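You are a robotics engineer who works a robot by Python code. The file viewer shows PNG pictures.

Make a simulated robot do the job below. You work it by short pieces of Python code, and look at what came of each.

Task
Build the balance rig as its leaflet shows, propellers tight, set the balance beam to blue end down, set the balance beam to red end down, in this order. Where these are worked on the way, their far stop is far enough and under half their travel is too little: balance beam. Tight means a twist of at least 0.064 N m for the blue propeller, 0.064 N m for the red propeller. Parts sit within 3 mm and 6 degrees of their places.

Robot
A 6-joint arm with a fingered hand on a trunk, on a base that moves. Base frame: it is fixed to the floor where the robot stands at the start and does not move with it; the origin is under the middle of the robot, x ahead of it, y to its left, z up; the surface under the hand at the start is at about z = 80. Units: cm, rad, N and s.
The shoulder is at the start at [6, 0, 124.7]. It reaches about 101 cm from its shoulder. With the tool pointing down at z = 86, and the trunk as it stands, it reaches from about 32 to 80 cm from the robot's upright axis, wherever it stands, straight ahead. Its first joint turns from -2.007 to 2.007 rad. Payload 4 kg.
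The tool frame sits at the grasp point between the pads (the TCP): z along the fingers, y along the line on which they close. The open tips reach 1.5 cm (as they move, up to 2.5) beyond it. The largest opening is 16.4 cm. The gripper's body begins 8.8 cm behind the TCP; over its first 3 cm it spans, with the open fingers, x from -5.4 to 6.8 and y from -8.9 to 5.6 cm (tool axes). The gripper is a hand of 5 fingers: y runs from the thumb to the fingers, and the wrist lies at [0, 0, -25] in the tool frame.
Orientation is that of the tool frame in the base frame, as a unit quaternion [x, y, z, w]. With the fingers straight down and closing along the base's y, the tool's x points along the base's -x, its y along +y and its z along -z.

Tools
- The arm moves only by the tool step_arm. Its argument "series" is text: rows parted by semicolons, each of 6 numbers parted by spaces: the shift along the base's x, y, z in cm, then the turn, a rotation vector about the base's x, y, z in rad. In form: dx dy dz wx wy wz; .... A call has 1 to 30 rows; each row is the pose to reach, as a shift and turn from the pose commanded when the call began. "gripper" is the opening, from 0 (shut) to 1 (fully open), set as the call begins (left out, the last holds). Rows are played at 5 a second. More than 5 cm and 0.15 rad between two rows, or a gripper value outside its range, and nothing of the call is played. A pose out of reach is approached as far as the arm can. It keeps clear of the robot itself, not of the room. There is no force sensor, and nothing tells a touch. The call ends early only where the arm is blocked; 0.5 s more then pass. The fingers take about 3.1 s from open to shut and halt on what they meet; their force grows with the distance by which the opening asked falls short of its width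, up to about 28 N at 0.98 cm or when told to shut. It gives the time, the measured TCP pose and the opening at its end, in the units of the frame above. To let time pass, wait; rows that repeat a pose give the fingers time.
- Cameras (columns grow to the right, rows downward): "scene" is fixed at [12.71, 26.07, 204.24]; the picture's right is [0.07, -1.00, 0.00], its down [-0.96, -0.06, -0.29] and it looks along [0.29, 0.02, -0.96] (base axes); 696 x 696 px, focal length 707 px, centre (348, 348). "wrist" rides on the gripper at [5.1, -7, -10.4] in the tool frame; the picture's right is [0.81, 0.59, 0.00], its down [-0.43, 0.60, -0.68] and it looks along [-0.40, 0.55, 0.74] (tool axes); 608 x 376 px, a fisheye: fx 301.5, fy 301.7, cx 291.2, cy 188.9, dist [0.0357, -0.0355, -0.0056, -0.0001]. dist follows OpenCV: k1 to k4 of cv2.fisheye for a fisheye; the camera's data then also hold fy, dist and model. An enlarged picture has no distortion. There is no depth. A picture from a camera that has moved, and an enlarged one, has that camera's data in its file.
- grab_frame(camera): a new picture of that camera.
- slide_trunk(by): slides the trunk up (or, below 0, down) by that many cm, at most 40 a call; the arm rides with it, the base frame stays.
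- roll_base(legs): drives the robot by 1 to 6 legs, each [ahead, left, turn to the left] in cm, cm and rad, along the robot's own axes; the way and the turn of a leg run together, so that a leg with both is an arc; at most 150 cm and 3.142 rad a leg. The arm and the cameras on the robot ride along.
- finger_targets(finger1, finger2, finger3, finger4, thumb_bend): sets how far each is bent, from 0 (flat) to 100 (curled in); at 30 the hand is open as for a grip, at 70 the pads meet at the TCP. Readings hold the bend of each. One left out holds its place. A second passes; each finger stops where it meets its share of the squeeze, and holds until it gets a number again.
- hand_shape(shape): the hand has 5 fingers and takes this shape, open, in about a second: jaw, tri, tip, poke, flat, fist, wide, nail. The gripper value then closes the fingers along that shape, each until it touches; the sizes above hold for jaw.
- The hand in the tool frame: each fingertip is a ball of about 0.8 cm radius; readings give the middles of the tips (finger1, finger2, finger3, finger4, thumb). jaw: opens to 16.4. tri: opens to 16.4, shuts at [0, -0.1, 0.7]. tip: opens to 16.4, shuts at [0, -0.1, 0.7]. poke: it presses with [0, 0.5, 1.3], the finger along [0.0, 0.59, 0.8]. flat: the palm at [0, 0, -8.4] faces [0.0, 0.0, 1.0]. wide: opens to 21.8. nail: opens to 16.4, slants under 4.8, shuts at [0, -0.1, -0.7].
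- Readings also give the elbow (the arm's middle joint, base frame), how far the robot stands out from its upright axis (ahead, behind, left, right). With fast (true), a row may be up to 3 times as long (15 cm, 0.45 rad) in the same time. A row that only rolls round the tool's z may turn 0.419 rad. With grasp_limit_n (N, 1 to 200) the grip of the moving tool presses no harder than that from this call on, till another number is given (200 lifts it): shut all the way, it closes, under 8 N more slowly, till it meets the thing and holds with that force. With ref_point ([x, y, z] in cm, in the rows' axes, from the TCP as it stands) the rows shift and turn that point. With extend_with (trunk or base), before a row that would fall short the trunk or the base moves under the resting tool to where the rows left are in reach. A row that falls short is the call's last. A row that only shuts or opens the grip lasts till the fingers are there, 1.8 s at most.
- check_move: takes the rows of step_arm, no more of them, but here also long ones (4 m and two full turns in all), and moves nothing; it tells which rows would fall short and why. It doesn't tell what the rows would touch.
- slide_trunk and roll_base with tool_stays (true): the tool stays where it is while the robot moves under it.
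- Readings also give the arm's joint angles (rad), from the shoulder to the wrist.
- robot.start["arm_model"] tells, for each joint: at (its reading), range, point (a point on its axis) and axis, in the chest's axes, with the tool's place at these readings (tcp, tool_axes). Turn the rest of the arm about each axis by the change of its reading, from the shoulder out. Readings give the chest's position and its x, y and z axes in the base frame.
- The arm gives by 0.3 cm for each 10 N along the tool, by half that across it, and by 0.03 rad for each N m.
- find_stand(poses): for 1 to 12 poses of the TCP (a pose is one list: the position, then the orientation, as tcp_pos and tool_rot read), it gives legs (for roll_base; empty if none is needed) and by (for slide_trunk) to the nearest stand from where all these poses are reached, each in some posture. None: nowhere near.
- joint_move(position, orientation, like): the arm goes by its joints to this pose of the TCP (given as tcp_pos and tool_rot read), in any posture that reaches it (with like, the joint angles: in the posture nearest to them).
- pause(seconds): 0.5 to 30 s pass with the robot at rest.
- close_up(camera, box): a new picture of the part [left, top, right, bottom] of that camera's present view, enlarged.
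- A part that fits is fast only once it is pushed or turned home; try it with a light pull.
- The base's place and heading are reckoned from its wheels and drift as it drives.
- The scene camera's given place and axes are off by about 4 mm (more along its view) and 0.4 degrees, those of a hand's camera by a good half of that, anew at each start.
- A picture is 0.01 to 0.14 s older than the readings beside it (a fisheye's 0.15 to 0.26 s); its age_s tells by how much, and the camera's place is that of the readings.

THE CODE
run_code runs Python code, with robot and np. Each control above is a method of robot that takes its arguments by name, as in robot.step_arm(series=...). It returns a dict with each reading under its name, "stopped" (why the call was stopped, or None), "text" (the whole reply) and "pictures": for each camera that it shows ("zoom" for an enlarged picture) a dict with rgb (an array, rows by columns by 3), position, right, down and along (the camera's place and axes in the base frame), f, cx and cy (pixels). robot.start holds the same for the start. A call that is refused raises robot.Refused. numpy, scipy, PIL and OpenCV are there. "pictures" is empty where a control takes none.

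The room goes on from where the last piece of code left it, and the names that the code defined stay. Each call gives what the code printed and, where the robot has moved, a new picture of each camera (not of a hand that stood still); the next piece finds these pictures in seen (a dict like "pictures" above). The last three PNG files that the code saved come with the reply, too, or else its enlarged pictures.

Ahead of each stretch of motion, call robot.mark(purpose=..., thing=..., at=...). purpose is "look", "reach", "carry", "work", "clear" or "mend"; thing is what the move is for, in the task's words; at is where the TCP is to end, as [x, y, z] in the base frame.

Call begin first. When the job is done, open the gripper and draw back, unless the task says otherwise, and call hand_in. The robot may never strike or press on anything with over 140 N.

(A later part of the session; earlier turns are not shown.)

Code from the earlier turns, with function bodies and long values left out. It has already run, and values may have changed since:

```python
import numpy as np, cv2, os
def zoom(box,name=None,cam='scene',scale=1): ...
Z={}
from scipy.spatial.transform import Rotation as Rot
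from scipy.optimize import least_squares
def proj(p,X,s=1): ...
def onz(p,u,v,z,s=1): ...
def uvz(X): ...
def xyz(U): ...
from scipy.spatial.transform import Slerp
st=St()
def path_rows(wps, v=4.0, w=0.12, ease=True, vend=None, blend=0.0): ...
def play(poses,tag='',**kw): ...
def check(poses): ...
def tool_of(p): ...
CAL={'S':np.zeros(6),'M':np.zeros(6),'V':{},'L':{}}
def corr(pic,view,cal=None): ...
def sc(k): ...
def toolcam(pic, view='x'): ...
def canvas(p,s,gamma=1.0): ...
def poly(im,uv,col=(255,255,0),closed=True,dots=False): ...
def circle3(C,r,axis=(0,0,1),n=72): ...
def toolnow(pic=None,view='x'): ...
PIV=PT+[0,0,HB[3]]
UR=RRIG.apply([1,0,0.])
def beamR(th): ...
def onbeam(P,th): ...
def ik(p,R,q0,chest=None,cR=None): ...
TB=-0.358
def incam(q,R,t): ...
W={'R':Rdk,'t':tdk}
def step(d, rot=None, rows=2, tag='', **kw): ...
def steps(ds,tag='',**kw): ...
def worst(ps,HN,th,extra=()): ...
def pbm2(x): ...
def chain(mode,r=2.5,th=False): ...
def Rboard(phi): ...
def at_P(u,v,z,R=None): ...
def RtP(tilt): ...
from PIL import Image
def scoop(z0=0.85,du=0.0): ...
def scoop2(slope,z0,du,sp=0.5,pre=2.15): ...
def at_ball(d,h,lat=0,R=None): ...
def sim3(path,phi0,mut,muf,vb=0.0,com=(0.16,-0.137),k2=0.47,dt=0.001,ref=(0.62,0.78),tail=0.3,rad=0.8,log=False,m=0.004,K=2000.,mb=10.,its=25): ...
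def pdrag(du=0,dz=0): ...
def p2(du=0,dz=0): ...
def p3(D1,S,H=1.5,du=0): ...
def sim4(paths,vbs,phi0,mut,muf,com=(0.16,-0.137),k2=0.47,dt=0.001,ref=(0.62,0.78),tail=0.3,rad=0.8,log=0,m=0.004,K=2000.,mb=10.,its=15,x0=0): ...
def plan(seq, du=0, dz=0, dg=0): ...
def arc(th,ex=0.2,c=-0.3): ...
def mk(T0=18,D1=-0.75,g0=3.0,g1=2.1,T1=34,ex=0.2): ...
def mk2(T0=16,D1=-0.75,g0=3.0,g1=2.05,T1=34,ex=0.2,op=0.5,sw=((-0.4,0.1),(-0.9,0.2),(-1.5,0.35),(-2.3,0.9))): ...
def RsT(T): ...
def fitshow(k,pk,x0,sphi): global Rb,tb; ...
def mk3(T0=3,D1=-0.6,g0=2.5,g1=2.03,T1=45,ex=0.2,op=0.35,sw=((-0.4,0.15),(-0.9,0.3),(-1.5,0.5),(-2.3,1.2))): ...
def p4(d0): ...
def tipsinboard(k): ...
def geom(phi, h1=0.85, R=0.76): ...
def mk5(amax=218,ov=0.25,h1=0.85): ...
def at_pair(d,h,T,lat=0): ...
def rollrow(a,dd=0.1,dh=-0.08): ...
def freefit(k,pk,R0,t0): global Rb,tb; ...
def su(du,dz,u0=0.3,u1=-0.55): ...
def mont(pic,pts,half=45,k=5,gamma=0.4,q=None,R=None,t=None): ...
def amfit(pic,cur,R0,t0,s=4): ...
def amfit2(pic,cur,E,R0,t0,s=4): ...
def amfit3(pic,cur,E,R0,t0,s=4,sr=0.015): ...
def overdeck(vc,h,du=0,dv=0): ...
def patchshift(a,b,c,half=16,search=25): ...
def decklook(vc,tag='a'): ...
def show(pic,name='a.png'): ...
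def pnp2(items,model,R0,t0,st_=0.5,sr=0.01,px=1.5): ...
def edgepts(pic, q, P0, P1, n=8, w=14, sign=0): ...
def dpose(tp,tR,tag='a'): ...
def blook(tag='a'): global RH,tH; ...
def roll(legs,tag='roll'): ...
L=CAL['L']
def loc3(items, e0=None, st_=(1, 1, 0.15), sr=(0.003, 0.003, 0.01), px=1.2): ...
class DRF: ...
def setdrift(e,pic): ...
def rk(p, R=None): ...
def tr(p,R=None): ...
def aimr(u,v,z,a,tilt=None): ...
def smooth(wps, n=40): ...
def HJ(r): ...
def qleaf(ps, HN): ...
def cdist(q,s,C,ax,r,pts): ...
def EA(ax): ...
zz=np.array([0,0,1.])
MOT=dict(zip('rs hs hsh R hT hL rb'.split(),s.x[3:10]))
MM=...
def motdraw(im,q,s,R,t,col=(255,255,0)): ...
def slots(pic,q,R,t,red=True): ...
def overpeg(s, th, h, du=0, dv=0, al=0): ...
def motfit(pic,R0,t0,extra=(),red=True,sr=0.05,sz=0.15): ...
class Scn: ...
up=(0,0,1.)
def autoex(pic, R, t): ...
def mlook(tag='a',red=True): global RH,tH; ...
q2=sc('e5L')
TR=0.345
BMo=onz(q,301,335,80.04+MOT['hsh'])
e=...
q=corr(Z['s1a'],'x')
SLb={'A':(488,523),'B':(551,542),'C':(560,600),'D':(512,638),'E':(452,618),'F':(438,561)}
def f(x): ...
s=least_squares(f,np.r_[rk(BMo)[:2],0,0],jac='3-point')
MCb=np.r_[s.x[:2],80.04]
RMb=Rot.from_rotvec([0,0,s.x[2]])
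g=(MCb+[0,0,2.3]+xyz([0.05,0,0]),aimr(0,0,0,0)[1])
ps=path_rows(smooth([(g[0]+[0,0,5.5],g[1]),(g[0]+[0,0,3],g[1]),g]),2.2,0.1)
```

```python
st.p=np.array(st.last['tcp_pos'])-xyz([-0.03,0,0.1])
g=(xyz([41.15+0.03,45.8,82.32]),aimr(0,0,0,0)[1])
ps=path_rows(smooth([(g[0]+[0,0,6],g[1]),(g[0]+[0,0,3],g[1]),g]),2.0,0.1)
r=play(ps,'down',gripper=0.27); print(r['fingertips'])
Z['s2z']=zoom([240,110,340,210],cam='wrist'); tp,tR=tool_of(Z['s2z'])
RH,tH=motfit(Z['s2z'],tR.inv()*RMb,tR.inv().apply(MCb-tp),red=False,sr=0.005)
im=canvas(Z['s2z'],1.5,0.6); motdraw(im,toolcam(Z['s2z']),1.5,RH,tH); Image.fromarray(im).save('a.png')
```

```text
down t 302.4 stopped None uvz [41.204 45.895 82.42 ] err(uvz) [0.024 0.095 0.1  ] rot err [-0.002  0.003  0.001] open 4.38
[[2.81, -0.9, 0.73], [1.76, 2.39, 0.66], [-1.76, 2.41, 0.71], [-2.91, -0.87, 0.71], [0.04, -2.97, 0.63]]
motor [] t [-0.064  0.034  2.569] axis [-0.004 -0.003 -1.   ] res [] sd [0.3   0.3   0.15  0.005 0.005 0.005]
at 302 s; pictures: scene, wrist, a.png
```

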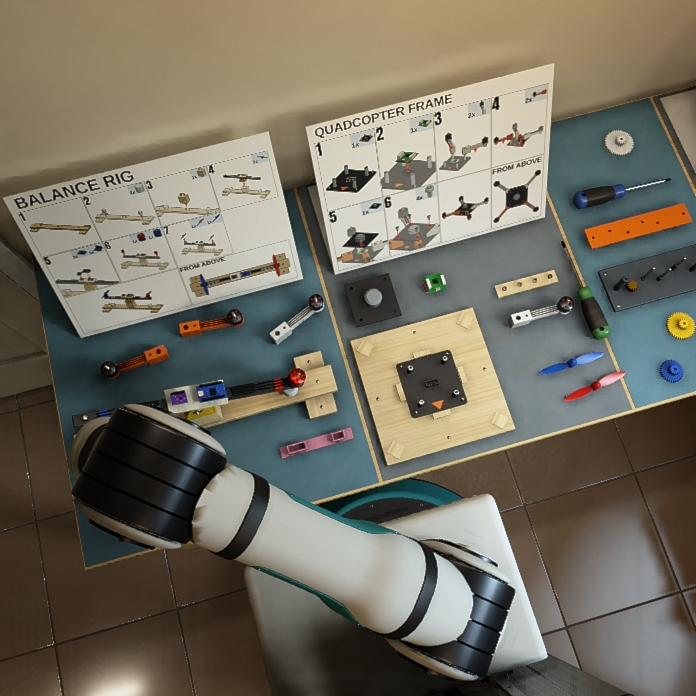

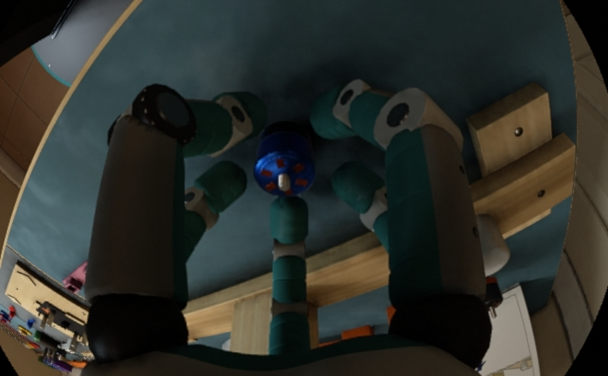

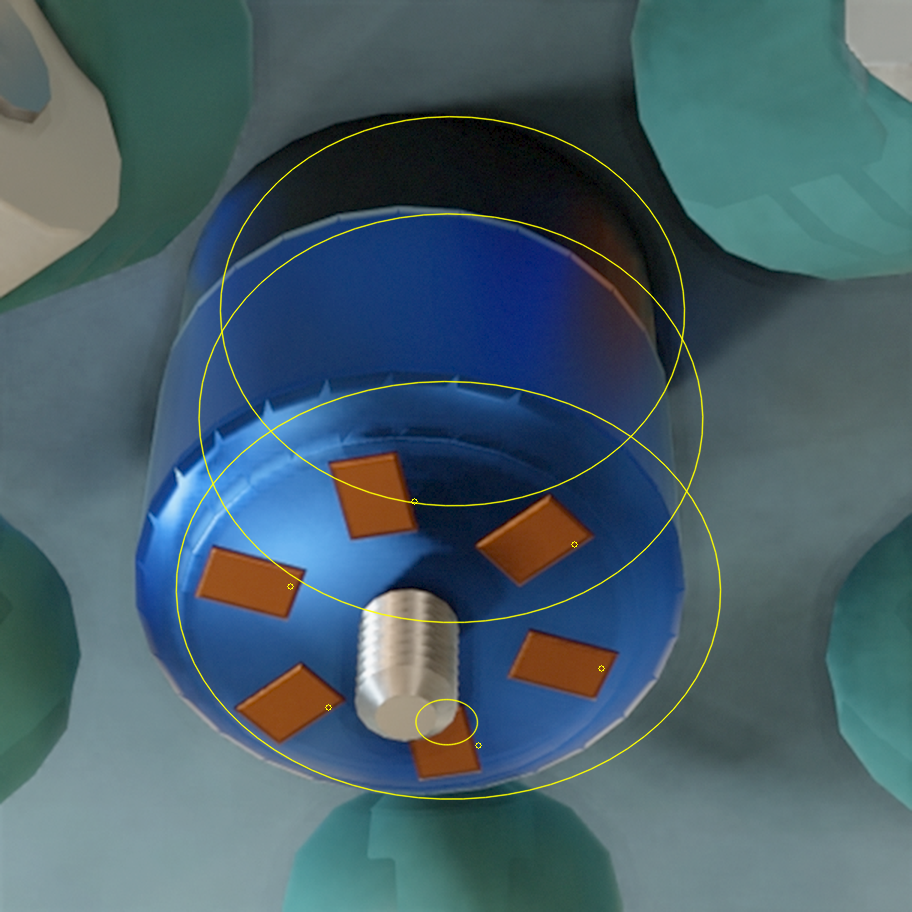

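```python
p1=st.p+xyz([-0.05,-0.24,0])
r=play([(p1,st.R)]*9,'close',gripper=0.0); print(r['fingertips'],r['bend'])
Z['s3z']=zoom([240,110,340,210],cam='wrist'); tp,tR=tool_of(Z['s3z'])
R_,t_=motfit(Z['s3z'],RH,np.array([0.0,-0.08,2.5]),red=False,sr=0.02)
im=canvas(Z['s3z'],1.5,0.6); motdraw(im,toolcam(Z['s3z']),1.5,R_,t_); Image.fromarray(im).save('a.png')
```

```text
close t 304.3 stopped None uvz [41.14  45.716 82.56 ] err(uvz) [0.01  0.156 0.24 ] rot err [-0.006  0.005  0.011] open 2.31
[[1.76, -0.57, 0.66], [1.1, 1.49, 0.61], [-1.09, 1.52, 0.62], [-1.69, -0.5, 0.7], [0.0, -1.85, 0.56]] [65.0, 65.0, 65.0, 65.0, 64.0]
motor ['A', 'B', 'C', 'D', 'E', 'F'] t [-0.018  0.034  2.412] axis [ 0.003 -0.013 -1.   ] res [-1.  -0.4  0.6  0.3  0.4  0.8 -0.9 -1.9  0.3  1.5  0.7 -0.4] sd [0.032 0.016 0.035 0.007 0.007 0.004]
at 304 s; pictures: scene, wrist, a.png
```

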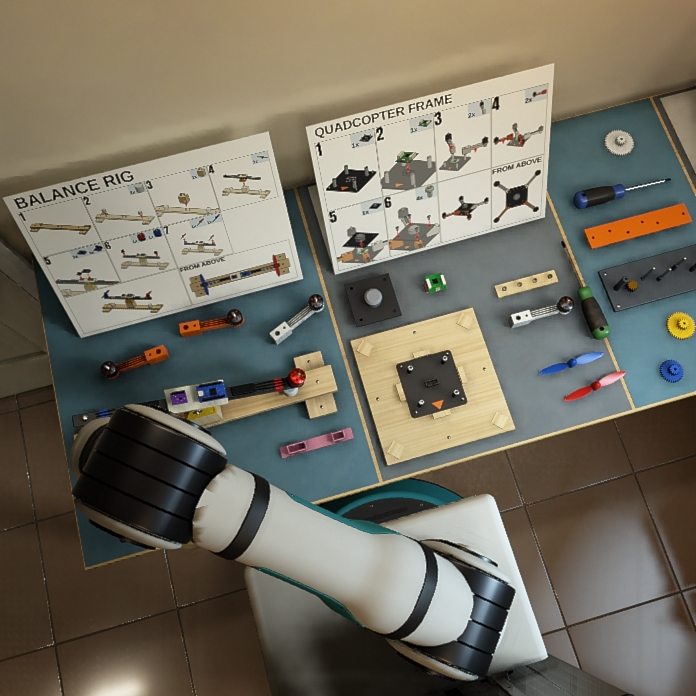

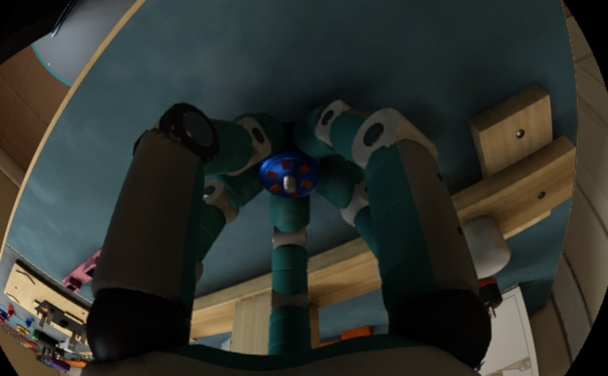

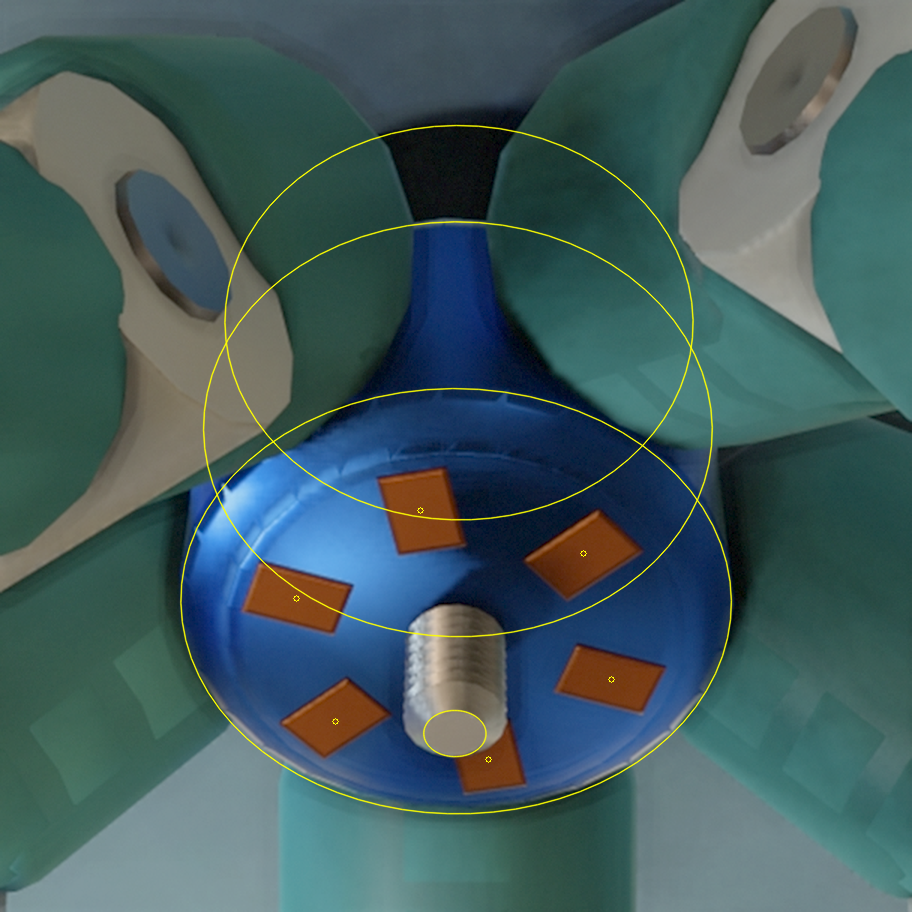

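```python
RH,tH=R_,t_
hv=rk(*overpeg(1,TR,3.2)); hv2=rk(*overpeg(1,TR,6,du=-5))
Rm=Slerp([0,1],Rot.concatenate([st.R,hv[1]]))
wps=[(st.p+xyz([-0.2,0,5]),st.R),(rk(xyz([40,48.5,101])),Rm(0.6)),hv2,hv]
ps=[(st.p+[0,0,0.5],st.R)]+path_rows(smooth(wps),3.5,0.1); print(len(ps),check(ps)); wc=worst([tr(*p) for p in ps],HJ(2.0),TR); print(wc)
def arcposes(p,R,th0,th1,n,piv=None,ax=None,ease=True):
    piv=rk(PIV) if piv is None else piv; ax=DRF.R.inv().apply(UR) if ax is None else ax
    s=np.arange(1,n+1)/n
    if ease: s=0.5*s+0.5*(1-np.cos(np.pi*s))/2
    return [(piv+Rot.from_rotvec(ax*(th1-th0)*a).apply(p-piv),Rot.from_rotvec(ax*(th1-th0)*a)*R) for a in s]
on=rk(*overpeg(1,TR,-0.8)); arc=arcposes(*on,TR,TB,12)
print(check(ps+[on]+arc))
r_=st.last; ch=np.array(r_['chest position']); cR=Rot.from_matrix(np.array(r_['chest axes']).T); q=np.array(r_['joint angles'])
for p,R in (ps+[on]+arc)[::2]: q,e=ik(p,R,q,ch,cR); print(q.round(2))
```

```text
13 every row is in reach
fingertips at the last pose, as now bent (base frame): [[29.6, 66.7, 105.1], [31.8, 66.9, 104.8], [32.5, 64.9, 104.1], [30.8, 63.8, 103.8], [29.0, 64.8, 104.6]]
[(2.5, 'post', 'f3'), (2.6, 'post', 'f3'), (2.8, 'post', 'f3'), (3.1, 'post', 'f3'), (3.0, 'deck', 'f3'), (4.0, 'beam', 'f2'), (4.9, 'beam', 'f2'), (5.6, 'beam', 'f2'), (6.1, 'pegs', 'f2'), (6.1, 'pegs', 'f2'), (5.1, 'pegs', 'f2'), (4.4, 'pegs', 'f2'), (4.1, 'pegs', 'f3')]
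every row is in reach
fingertips at the last pose, as now bent (base frame): [[28.6, 69.7, 88.6], [30.7, 69.9, 88.8], [31.4, 67.9, 89.5], [29.7, 66.7, 89.7], [28.0, 67.8, 89.3]]
[-0.87  0.84  0.    2.01  0.    0.29  0.88]
[-0.88  0.75  0.    2.05  0.    0.34  0.88]
[-0.87  0.58  0.    2.12  0.13  0.39  0.76]
[-0.85  0.43  0.    2.16  0.28  0.44  0.61]
[-0.8   0.32  0.    2.14  0.4   0.52  0.47]
[-0.7   0.36  0.    2.03  0.51  0.59  0.31]
[-0.67  0.44  0.    1.95  0.51  0.6   0.28]
[-0.71  0.55  0.    1.89  0.48  0.55  0.33]
[-0.76  0.61  0.    1.81  0.29  0.6   0.54]
[-0.81  0.71  0.    1.7   0.09  0.69  0.75]
[-0.86  0.82  0.    1.56 -0.05  0.82  0.91]
[-0.9   0.94  0.    1.43 -0.15  0.96  1.  ]
[-0.92  1.03  0.    1.32 -0.2   1.06  1.06]
at 304 s; pictures: scene, wrist
```

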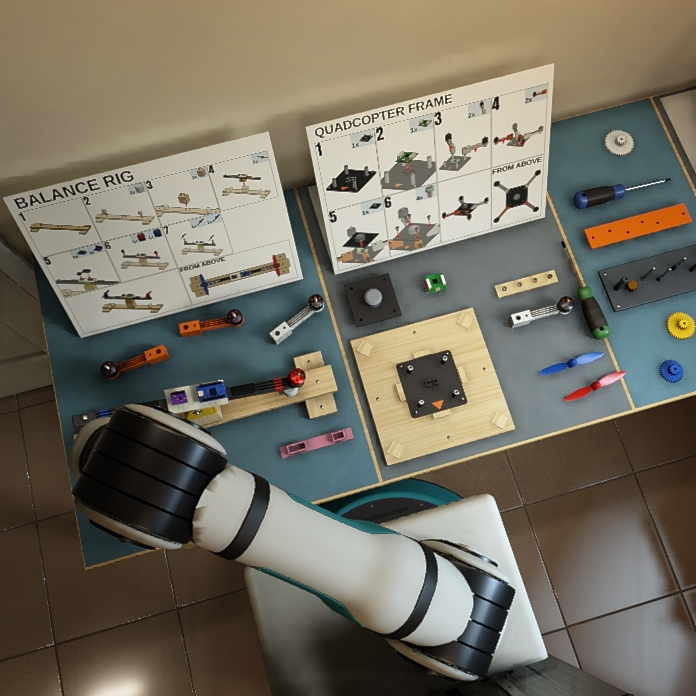

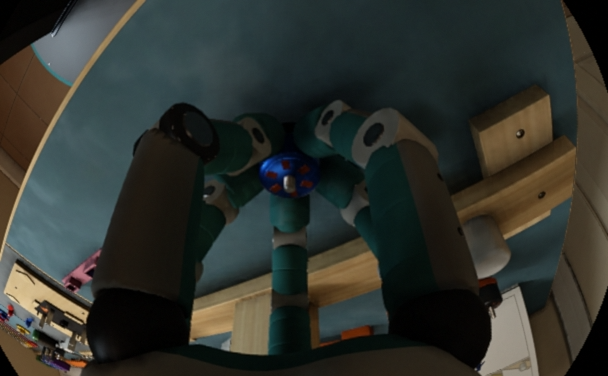

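```python
robot.mark(purpose='carry',thing='blue motor',at=[float(x) for x in arc[-1][0]])
r=play(ps,'carry')
Z['s5']=robot.grab_frame(camera='wrist')['pictures']['wrist']
Z['s5p']=zoom([230,40,350,160],cam='wrist'); im=canvas(Z['s5p'],1.5,0.5); q=corr(Z['s5p'],'x')
poly(im,proj(q,circle3(rk(onbeam([0,16.816,1.854],TR)),0.22,beamR(TR).apply([0,0,1.])),1.5)); Image.fromarray(im).save('b.png')
Z['s5w']=zoom([0,0,376,376],cam='wrist'); Image.fromarray(canvas(Z['s5w'],1.6,0.55)).save('a.png')
```

```text
carry t 307.4 stopped None uvz [ 50.809  51.037 104.95 ] err(uvz) [-0.106  0.055  0.074] rot err [-0.004  0.     0.007] open 2.32
at 307 s; pictures: scene, wrist, b.png, a.png
```

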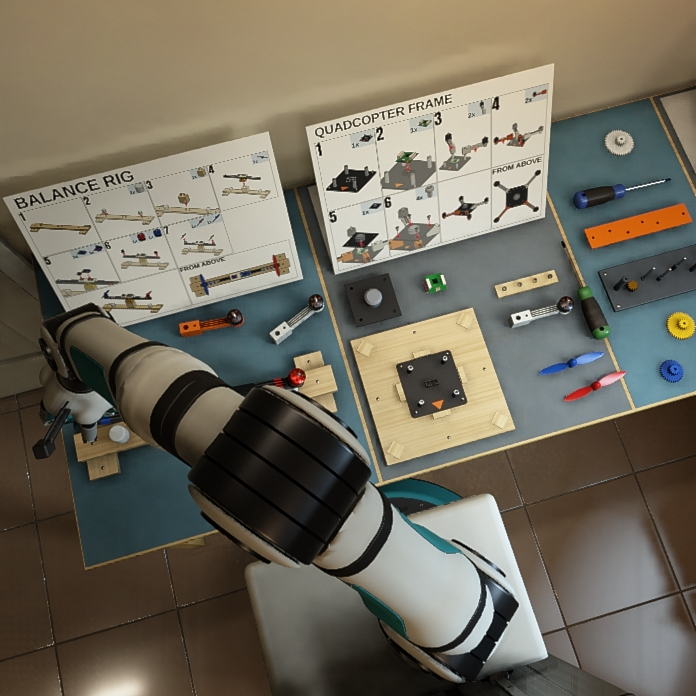

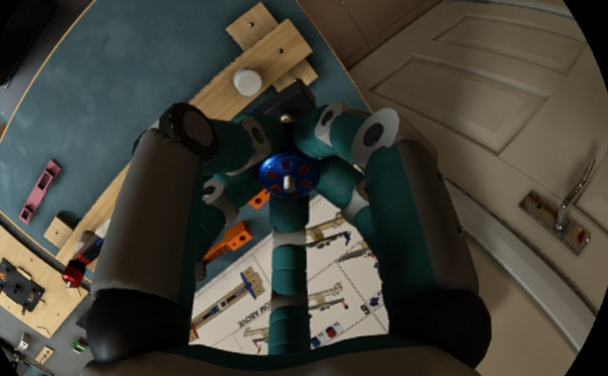

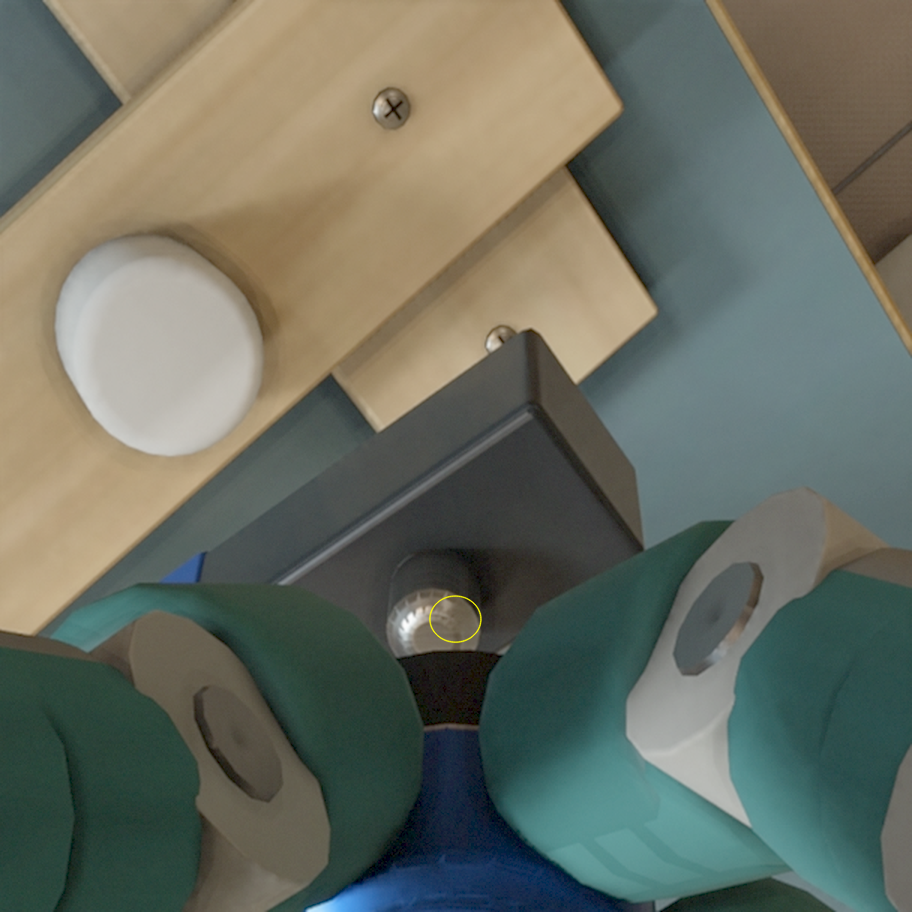

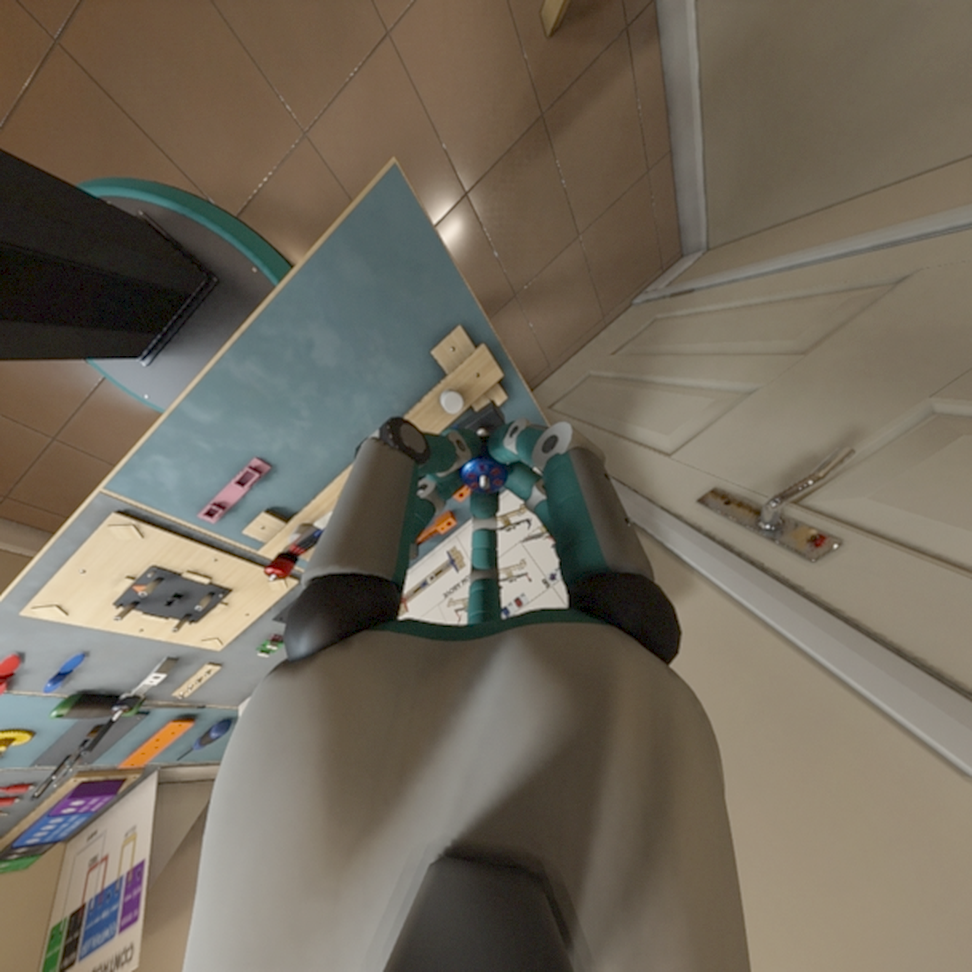

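```python
Z['s5a']=zoom([215,0,325,110],cam='wrist'); Z['s5b']=zoom([0,200,110,330],cam='wrist')
CAL['V']['g']=CAL['V']['s1']
for k,nm in(('s5a','a'),('s5b','b')):
    q=corr(Z[k],'g'); im=canvas(Z[k],1.5,0.7)
    L2={n:L[n] for n in 'fFLb fFLt fFRt rsF rsM rsB js1 js2 jBR so1 so2 so3 lsB lsF lsM gFL gFR plBL plFL'.split()}; L2['rs']=onbeam([0,-16.816,0.85+3.44],TR)
    for n,X in L2.items():
        u=proj(q,X,1.5)
        if np.dot(X-q['position'],q['along'])>0 and 0<u[0]<912 and 0<u[1]<912:
            cv2.circle(im,(int(u[0]),int(u[1])),4,(255,255,0),1); cv2.putText(im,n,(int(u[0])+6,int(u[1])),0,0.5,(255,255,0)); print(k,n,u)
    Image.fromarray(im).save(nm+'.png')
```

```text
s5a lsB [665.931 692.322]
s5a lsF [347.908 237.74 ]
s5a lsM [560.427 466.621]
s5a gFL [404.275  34.628]
s5a gFR [163.115 263.813]
s5a plBL [776.306 465.742]
s5a plFL [612.787 197.041]
s5b fFLb [667.917 155.183]
s5b fFLt [650.928 171.334]
s5b fFRt [570.543 249.065]
s5b rsF [648.019 231.389]
s5b rsM [736.545 314.155]
s5b rsB [858.743 327.778]
s5b js1 [181.371 627.504]
s5b js2 [589.516 566.746]
s5b jBR [482.944 702.696]
s5b so1 [ 91.962 583.909]
s5b so2 [312.957 627.623]
s5b so3 [406.362 541.512]
s5b rs [683.232 429.522]
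at 307 s; pictures: a.png, b.png
```

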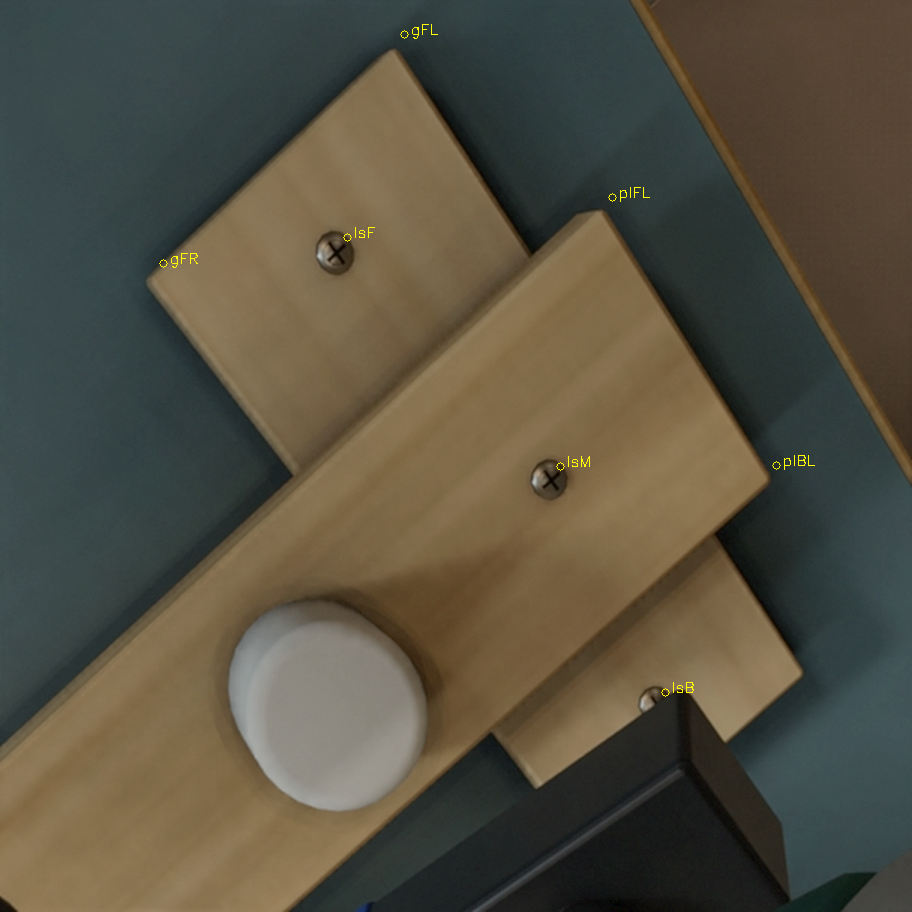

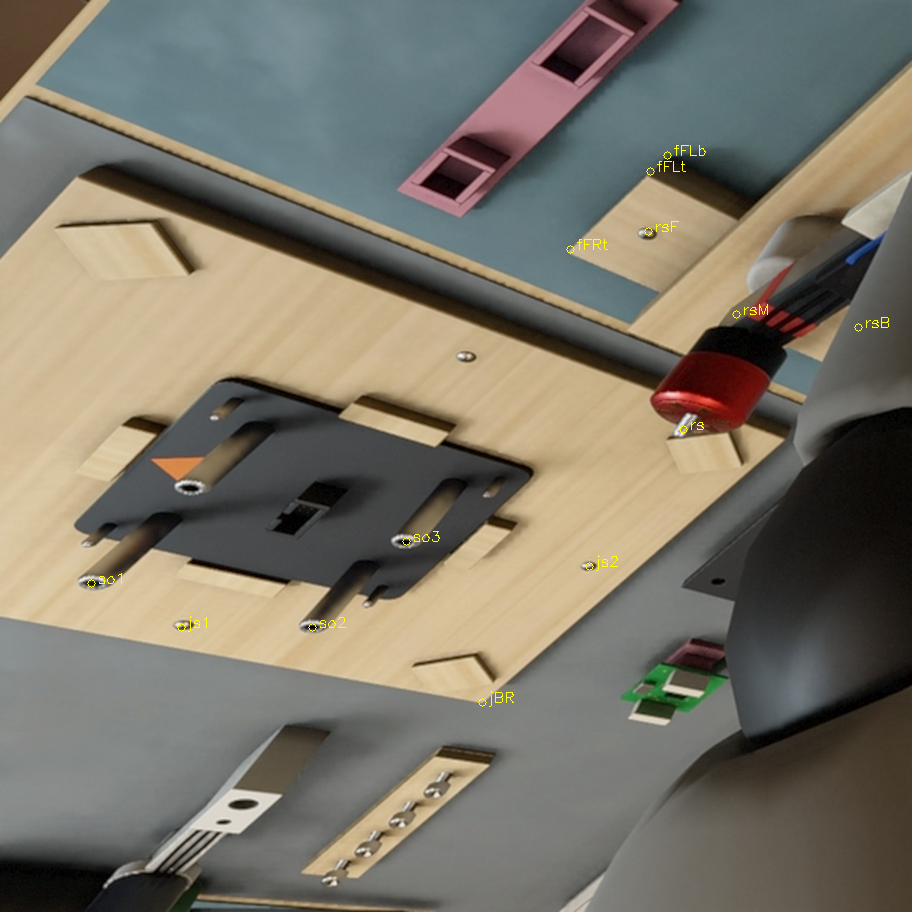

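```python
pa=[('lsF',(337,253)),('lsM',(551,481)),('gFL',(395,49)),('gFR',(147,283)),('plBL',(771,481)),('plFL',(602,210))]
pb_=[('rsF',(647,233)),('fFRt',(569,250)),('js1',(182,626)),('js2',(588,566)),('so1',(92,582)),('so2',(312,626)),('so3',(405,541))]
e=loc3([(Z['s5a'],1.5,[(L[n],u) for n,u in pa]),(Z['s5b'],1.5,[(L[n],u) for n,u in pb_])],sr=(0.006,0.006,0.01)); CAL['V']['s5']=e
qB=incam(corr(Z['s5p'],'s5'),beamR(TR),PIV)
for z in(1.754,1.854,1.954): print('peg',onz(qB,434/1.5,643/1.5,z))
for nm,u,zs in(('eTF',(534,404),(0.8,0.85,0.9)),('eBF',(531,329),(-0.8,-0.85,-0.9)),('eBB',(637,472),(-0.8,-0.85,-0.9)),('band',(203,553),(-0.85,-0.9))): print(nm,[onz(qB,u[0]/1.5,u[1]/1.5,z).round(2).tolist() for z in zs])
print('red shaft',incam(corr(Z['s5b'],'s5'),beamR(TR),PIV)['position'],proj(corr(Z['s5b'],'s5'),onbeam([0.05,-16.8,4.29],TR),1.5))
SCN=Scn([(Z['s5a'],1.5,[(u,L[n],up) for n,u in pa]),(Z['s5b'],1.5,[(u,L[n],up) for n,u in pb_])],'s5')
PEG=onbeam(onz(qB,434/1.5,643/1.5,1.854),TR); W['R']=beamR(TR)
o,a=mlook(red=False)
```

```text
loc [-0.397  0.167 -0.035] [-0.003  0.001  0.007] res [ 1.  -0.7 -0.7  0.1 -0.6  0.7  6.  -4.7 -4.  -0.8  0.7  2.2 -1.7  0.7 -0.8  1.   0.3 -1.  -0.4  0.3  0.9  0.1  0.2  0.2 -0.2  0.2] sd [0.077 0.05  0.064 0.002 0.003 0.   ]
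peg [ 0.094 16.801  1.754]
peg [ 0.051 16.835  1.854]
peg [ 0.007 16.869  1.954]
eTF [[-0.82, 18.5, 0.8], [-0.84, 18.51, 0.85], [-0.86, 18.52, 0.9]]
eBF [[-0.84, 18.51, -0.8], [-0.82, 18.5, -0.85], [-0.81, 18.49, -0.9]]
eBB [[0.86, 18.56, -0.8], [0.88, 18.55, -0.85], [0.9, 18.54, -0.9]]
band [[-0.88, 14.64, -0.85], [-0.86, 14.62, -0.9]]
red shaft [-6.848 22.294 17.699] [679.873 432.97 ]
0.99 0.99 1.00 1.00 1.00 1.00 0.99 1.00 0.99 0.99 0.99 0.99 0.99 loc [-0.4    0.17  -0.035] [-0.003  0.001  0.007] res [-0.  -0.1 -0.  -0.1  0.3  0.4 -0.1 -0.1 -0.  -0.1 -0.  -0.1 -0.1  0.1 -0.1  0.1  0.   0.  -0.  -0.   0.   0.   0.1 -0.1 -0.   0. ] sd [0.076 0.04  0.046 0.001 0.003 0.   ]
motor ['A', 'B', 'C', 'D', 'E', 'F'] t [-0.017  0.036  2.405] axis [-0.001 -0.015 -1.   ] res [-0.3 -0.7 -0.   0.2  0.5  1.2 -1.  -2.2  0.8  1.9  0.2 -0.3 -0.1] sd [0.016 0.01  0.021 0.006 0.005 0.004]
MOTOR off [-0.004  0.302  2.868] axis [ 0.003 -0.     1.   ] tool-cmd [ 0.026  0.38  -0.197]
at 307 s; pictures: a.png
```

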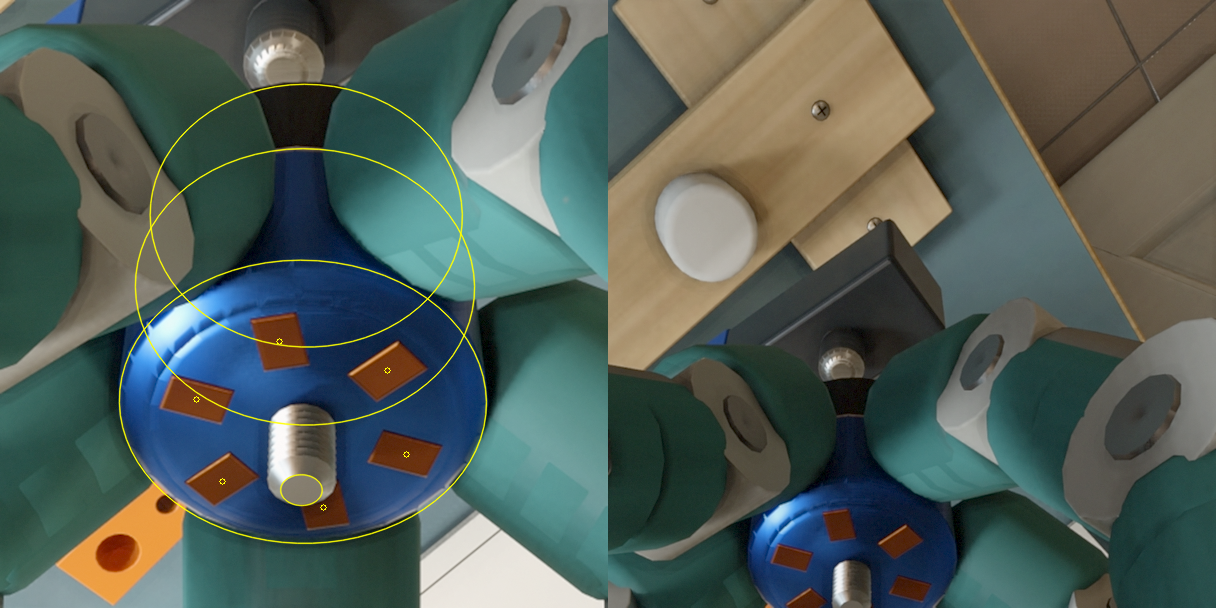

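```python
tp,tR=toolnow(Z['s5p'],'s5')
BE={n:onz(qB,u[0]/1.5,u[1]/1.5,z) for n,u,z in(('eTF',(534,404),0.85),('eBF',(531,329),-0.85),('eBB',(637,472),-0.85))}
step([0.0,-0.30,-2.55],rows=5,tag='lower')
o,a=mlook(red=False)
def endlook(tag='b'):
    # where the beam's end lies relative to the held motor
    pic=zoom([250,60,350,160],cam='wrist'); q=corr(pic,'now'); qn=incam(q,beamR(TR),PIV)
    im=canvas(pic,1.5,0.5)
    for n,X in BE.items():
        u=proj(qn,X,1.5); cv2.circle(im,(int(round(u[0])),int(round(u[1]))),4,(255,255,0),1); print(n,u)
    Image.fromarray(im).save(tag+'.png'); return pic
Z['s6']=endlook()
```

```text
lower t 308.7 stopped None uvz [ 50.866  51.463 102.53 ] err(uvz) [-0.049 -0.099  0.155] rot err [-0.003 -0.001  0.007] open 2.35
0.98 0.99 1.00 1.00 1.00 1.00 0.95 0.99 0.93 0.84 0.95 0.94 0.89 loc [-0.356 -0.064  0.142] [-0.     0.001  0.006] res [-0.  -0.4 -0.   0.2  0.  -0.1 -0.1  0.3  0.  -0.1  0.   0.1  0.1  0.   0.3 -0.1 -0.  -0.1  0.1  0.1 -0.  -0.  -0.2 -0.   0.   0.1] sd [0.091 0.045 0.051 0.002 0.004 0.   ]
motor ['A', 'B', 'C', 'D', 'E', 'F'] t [-0.026  0.042  2.406] axis [-0.002 -0.016 -1.   ] res [-0.4 -0.7 -0.   0.2  0.4  1.2 -1.  -2.2  0.9  2.   0.1 -0.4 -0.1] sd [0.016 0.01  0.021 0.006 0.005 0.004]
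MOTOR off [ 0.126 -0.147  0.54 ] axis [ 0.    -0.003  1.   ] tool-cmd [0.15  0.238 0.026]
eTF [514.979 388.101]
eBF [506.313 276.974]
eBB [648.801 468.257]
at 309 s; pictures: scene, wrist, a.png, b.png
```

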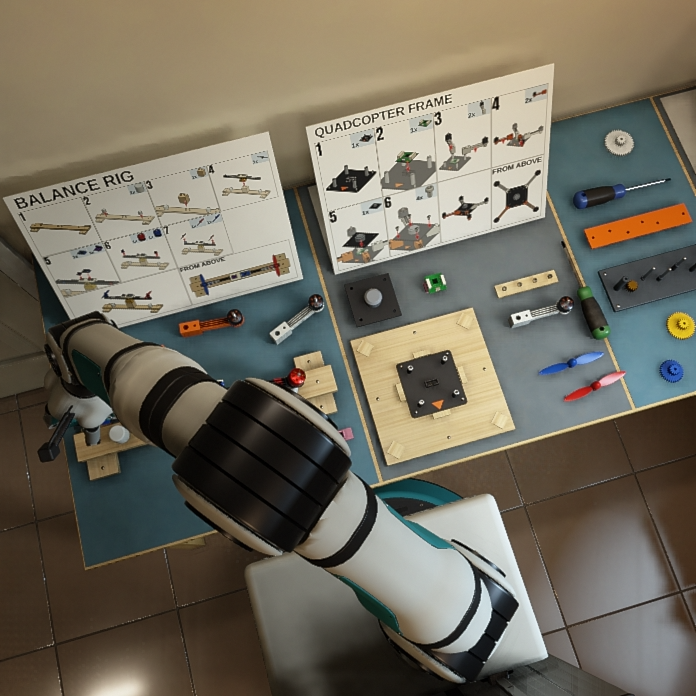

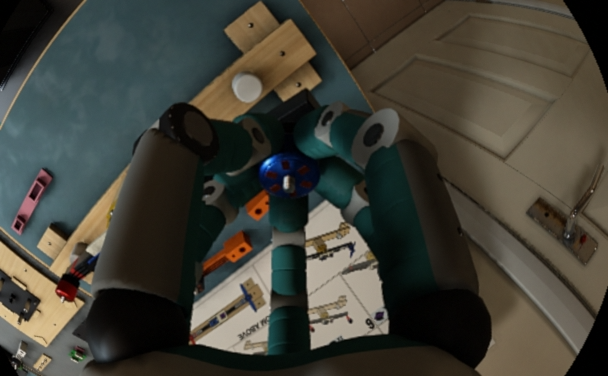

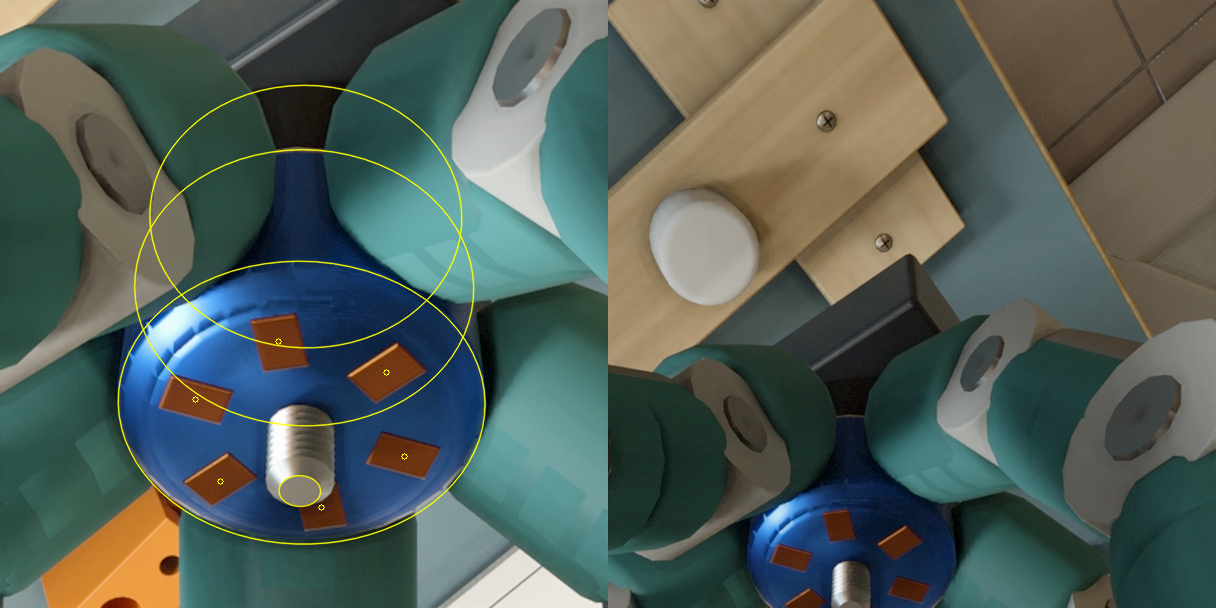

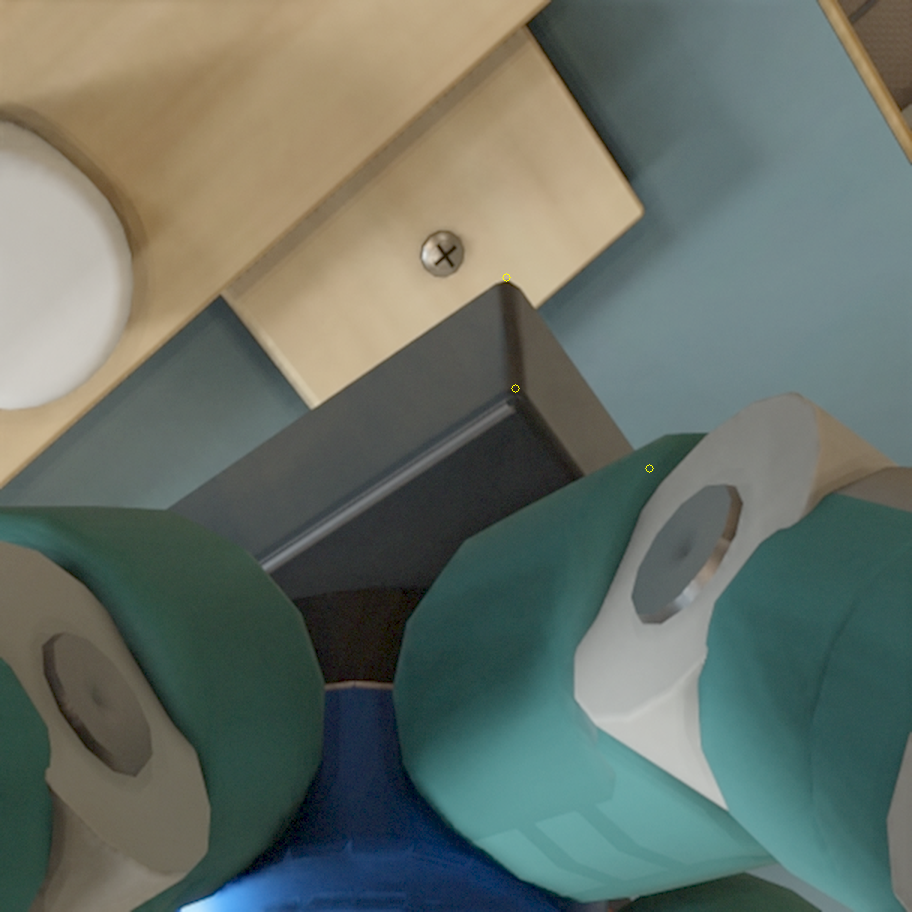

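```python
steps([[-0.07,0.11,-0.15],[-0.08,0.12,-0.4],[-0.08,0.12,-0.7],[-0.08,0.12,-1.0],[-0.08,0.12,-1.2]],'on')
o,a=mlook(red=False); Z['s7']=endlook()
```

```text
on t 310.1 stopped None uvz [ 50.81   52.141 101.41 ] err(uvz) [-0.024  0.06   0.124] rot err [-0.004  0.     0.007] open 2.35
0.99 0.99 1.00 0.99 1.00 1.00 0.95 0.99 0.91 0.84 0.95 0.93 0.88 loc [-0.364  0.069 -0.093] [-0.002 -0.     0.006] res [-0.  -0.7 -0.1  0.   0.2 -0.  -0.2  0.3 -0.1 -0.1  0.1  0.3  0.1  0.   0.3 -0.1  0.1 -0.   0.   0.2 -0.1 -0.  -0.1 -0.  -0.   0. ] sd [0.085 0.042 0.05  0.002 0.004 0.   ]
motor ['A', 'B', 'C', 'D', 'E', 'F'] t [-0.03   0.042  2.405] axis [-0.002 -0.016 -1.   ] res [-0.4 -0.7  0.   0.2  0.4  1.2 -0.9 -2.3  0.7  1.9  0.1 -0.4 -0.1] sd [0.016 0.01  0.021 0.006 0.005 0.004]
MOTOR off [-0.054  0.073 -0.69 ] axis [-0.001 -0.003  1.   ] tool-cmd [ 0.052  0.342 -0.005]
eTF [507.045 527.122]
eBF [498.422 399.554]
eBB [647.463 592.562]
at 310 s; pictures: scene, wrist, a.png, b.png
```

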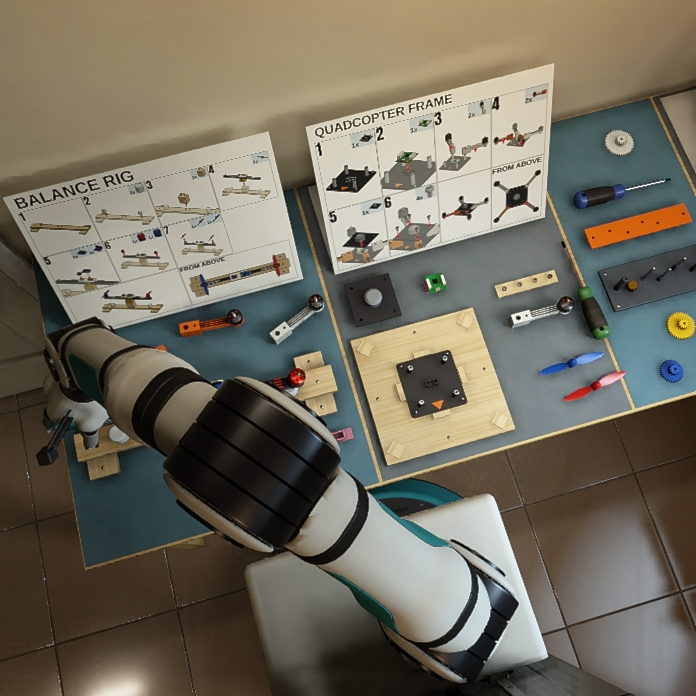

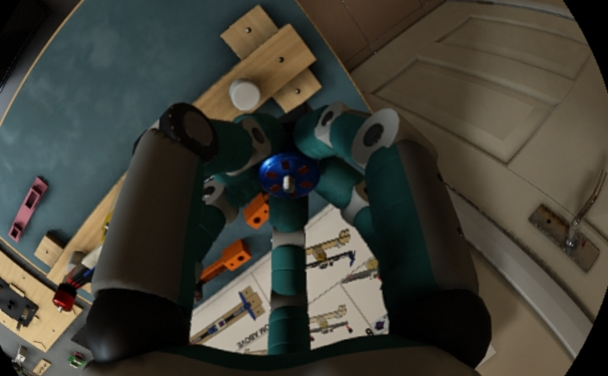

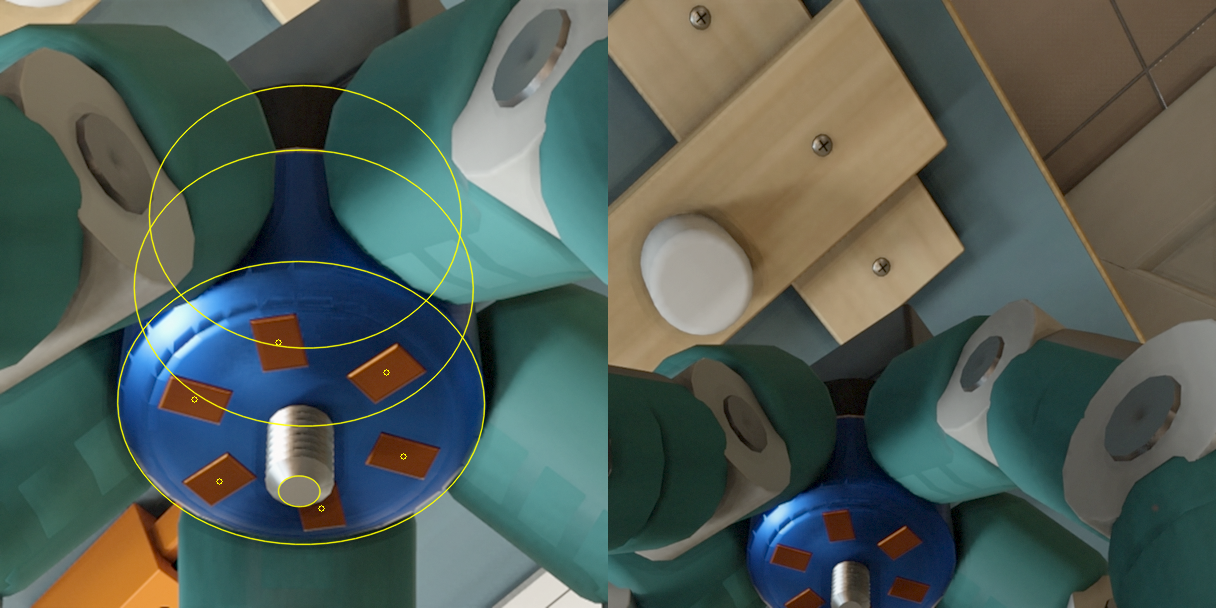

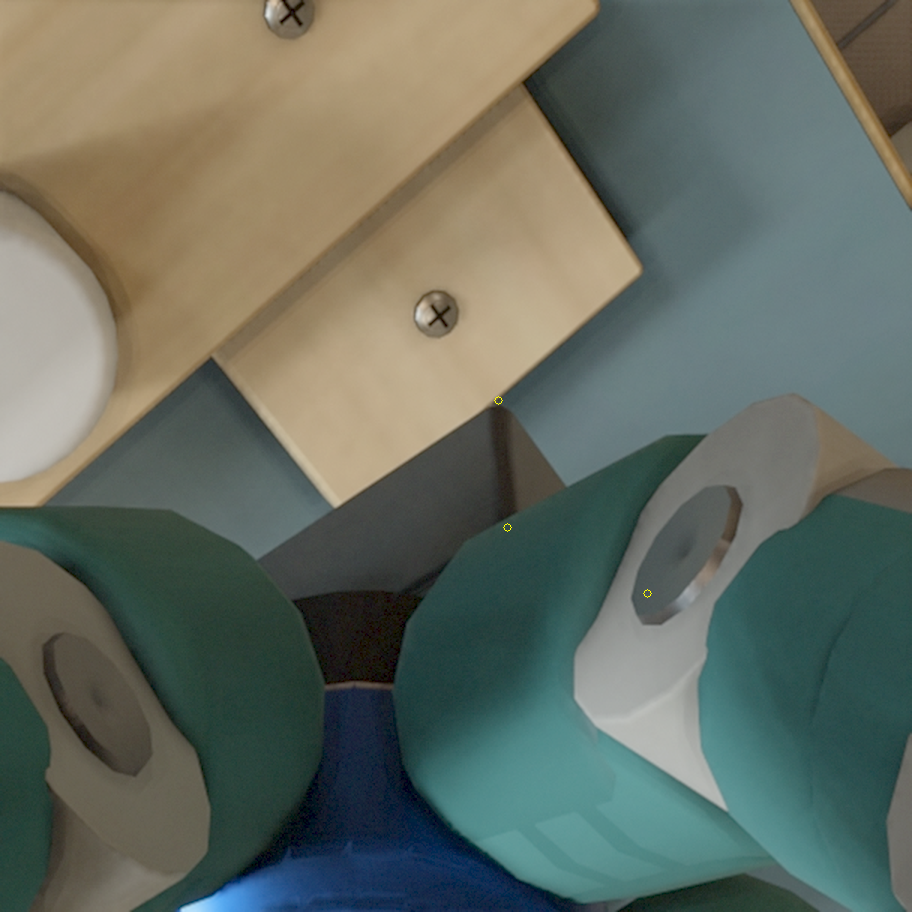

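```python
tp,tR=toolnow(SCN.w,'now'); offw=tp-tr(st.p); print(uvz(offw))
pivT=PEG-beamR(TR).apply([0,16.816,1.854])
pc=rk(pivT-offw)
p_start=st.p+W['R'].apply([0.08,-0.09,-0.1])
arc=arcposes(p_start,st.R,TR,0.0,9,piv=pc)
r=play(arc,'arc'); TH_now=0.0
W['R']=beamR(TH_now); PEG=pivT+beamR(TH_now).apply([0,16.816,1.854])
o,a=mlook(red=False); Z['s8']=zoom([250,60,350,160],cam='wrist'); Image.fromarray(canvas(Z['s8'],1.5,0.5)).save('b.png')
```

```text
[0.051 0.324 0.111]
arc t 312.4 stopped None uvz [50.825 54.354 95.8  ] err(uvz) [-0.098  0.16   0.125] rot err [-0.008  0.003  0.006] open 2.35
0.94 0.94 0.98 1.00 0.96 0.92 1.00 0.88 0.44 0.81 0.77 0.92 loc [-0.289  0.074 -0.032] [0.001 0.004 0.005] res [ 0.  -0.6 -0.4  0.2 -1.2  0.1  0.  -0.6  2.3  1.5  0.  -0.1  0.7 -0.4 -0.2  0.4  0.1 -0.1 -0.3  0.2] sd [0.078 0.028 0.05  0.002 0.006 0.   ]
motor ['A', 'B', 'C', 'D', 'E', 'F'] t [-0.052  0.024  2.404] axis [ 0.009 -0.028 -1.   ] res [-0.3 -0.4 -0.2  0.1  0.5  1.3 -1.  -2.2  0.7  1.8  0.4 -0.4 -0.3] sd [0.016 0.01  0.021 0.006 0.005 0.004]
MOTOR off [ 0.073 -0.044 -0.893] axis [-0.008  0.01   1.   ] tool-cmd [0.126 0.322 0.006]
at 312 s; pictures: scene, wrist, a.png, b.png
```

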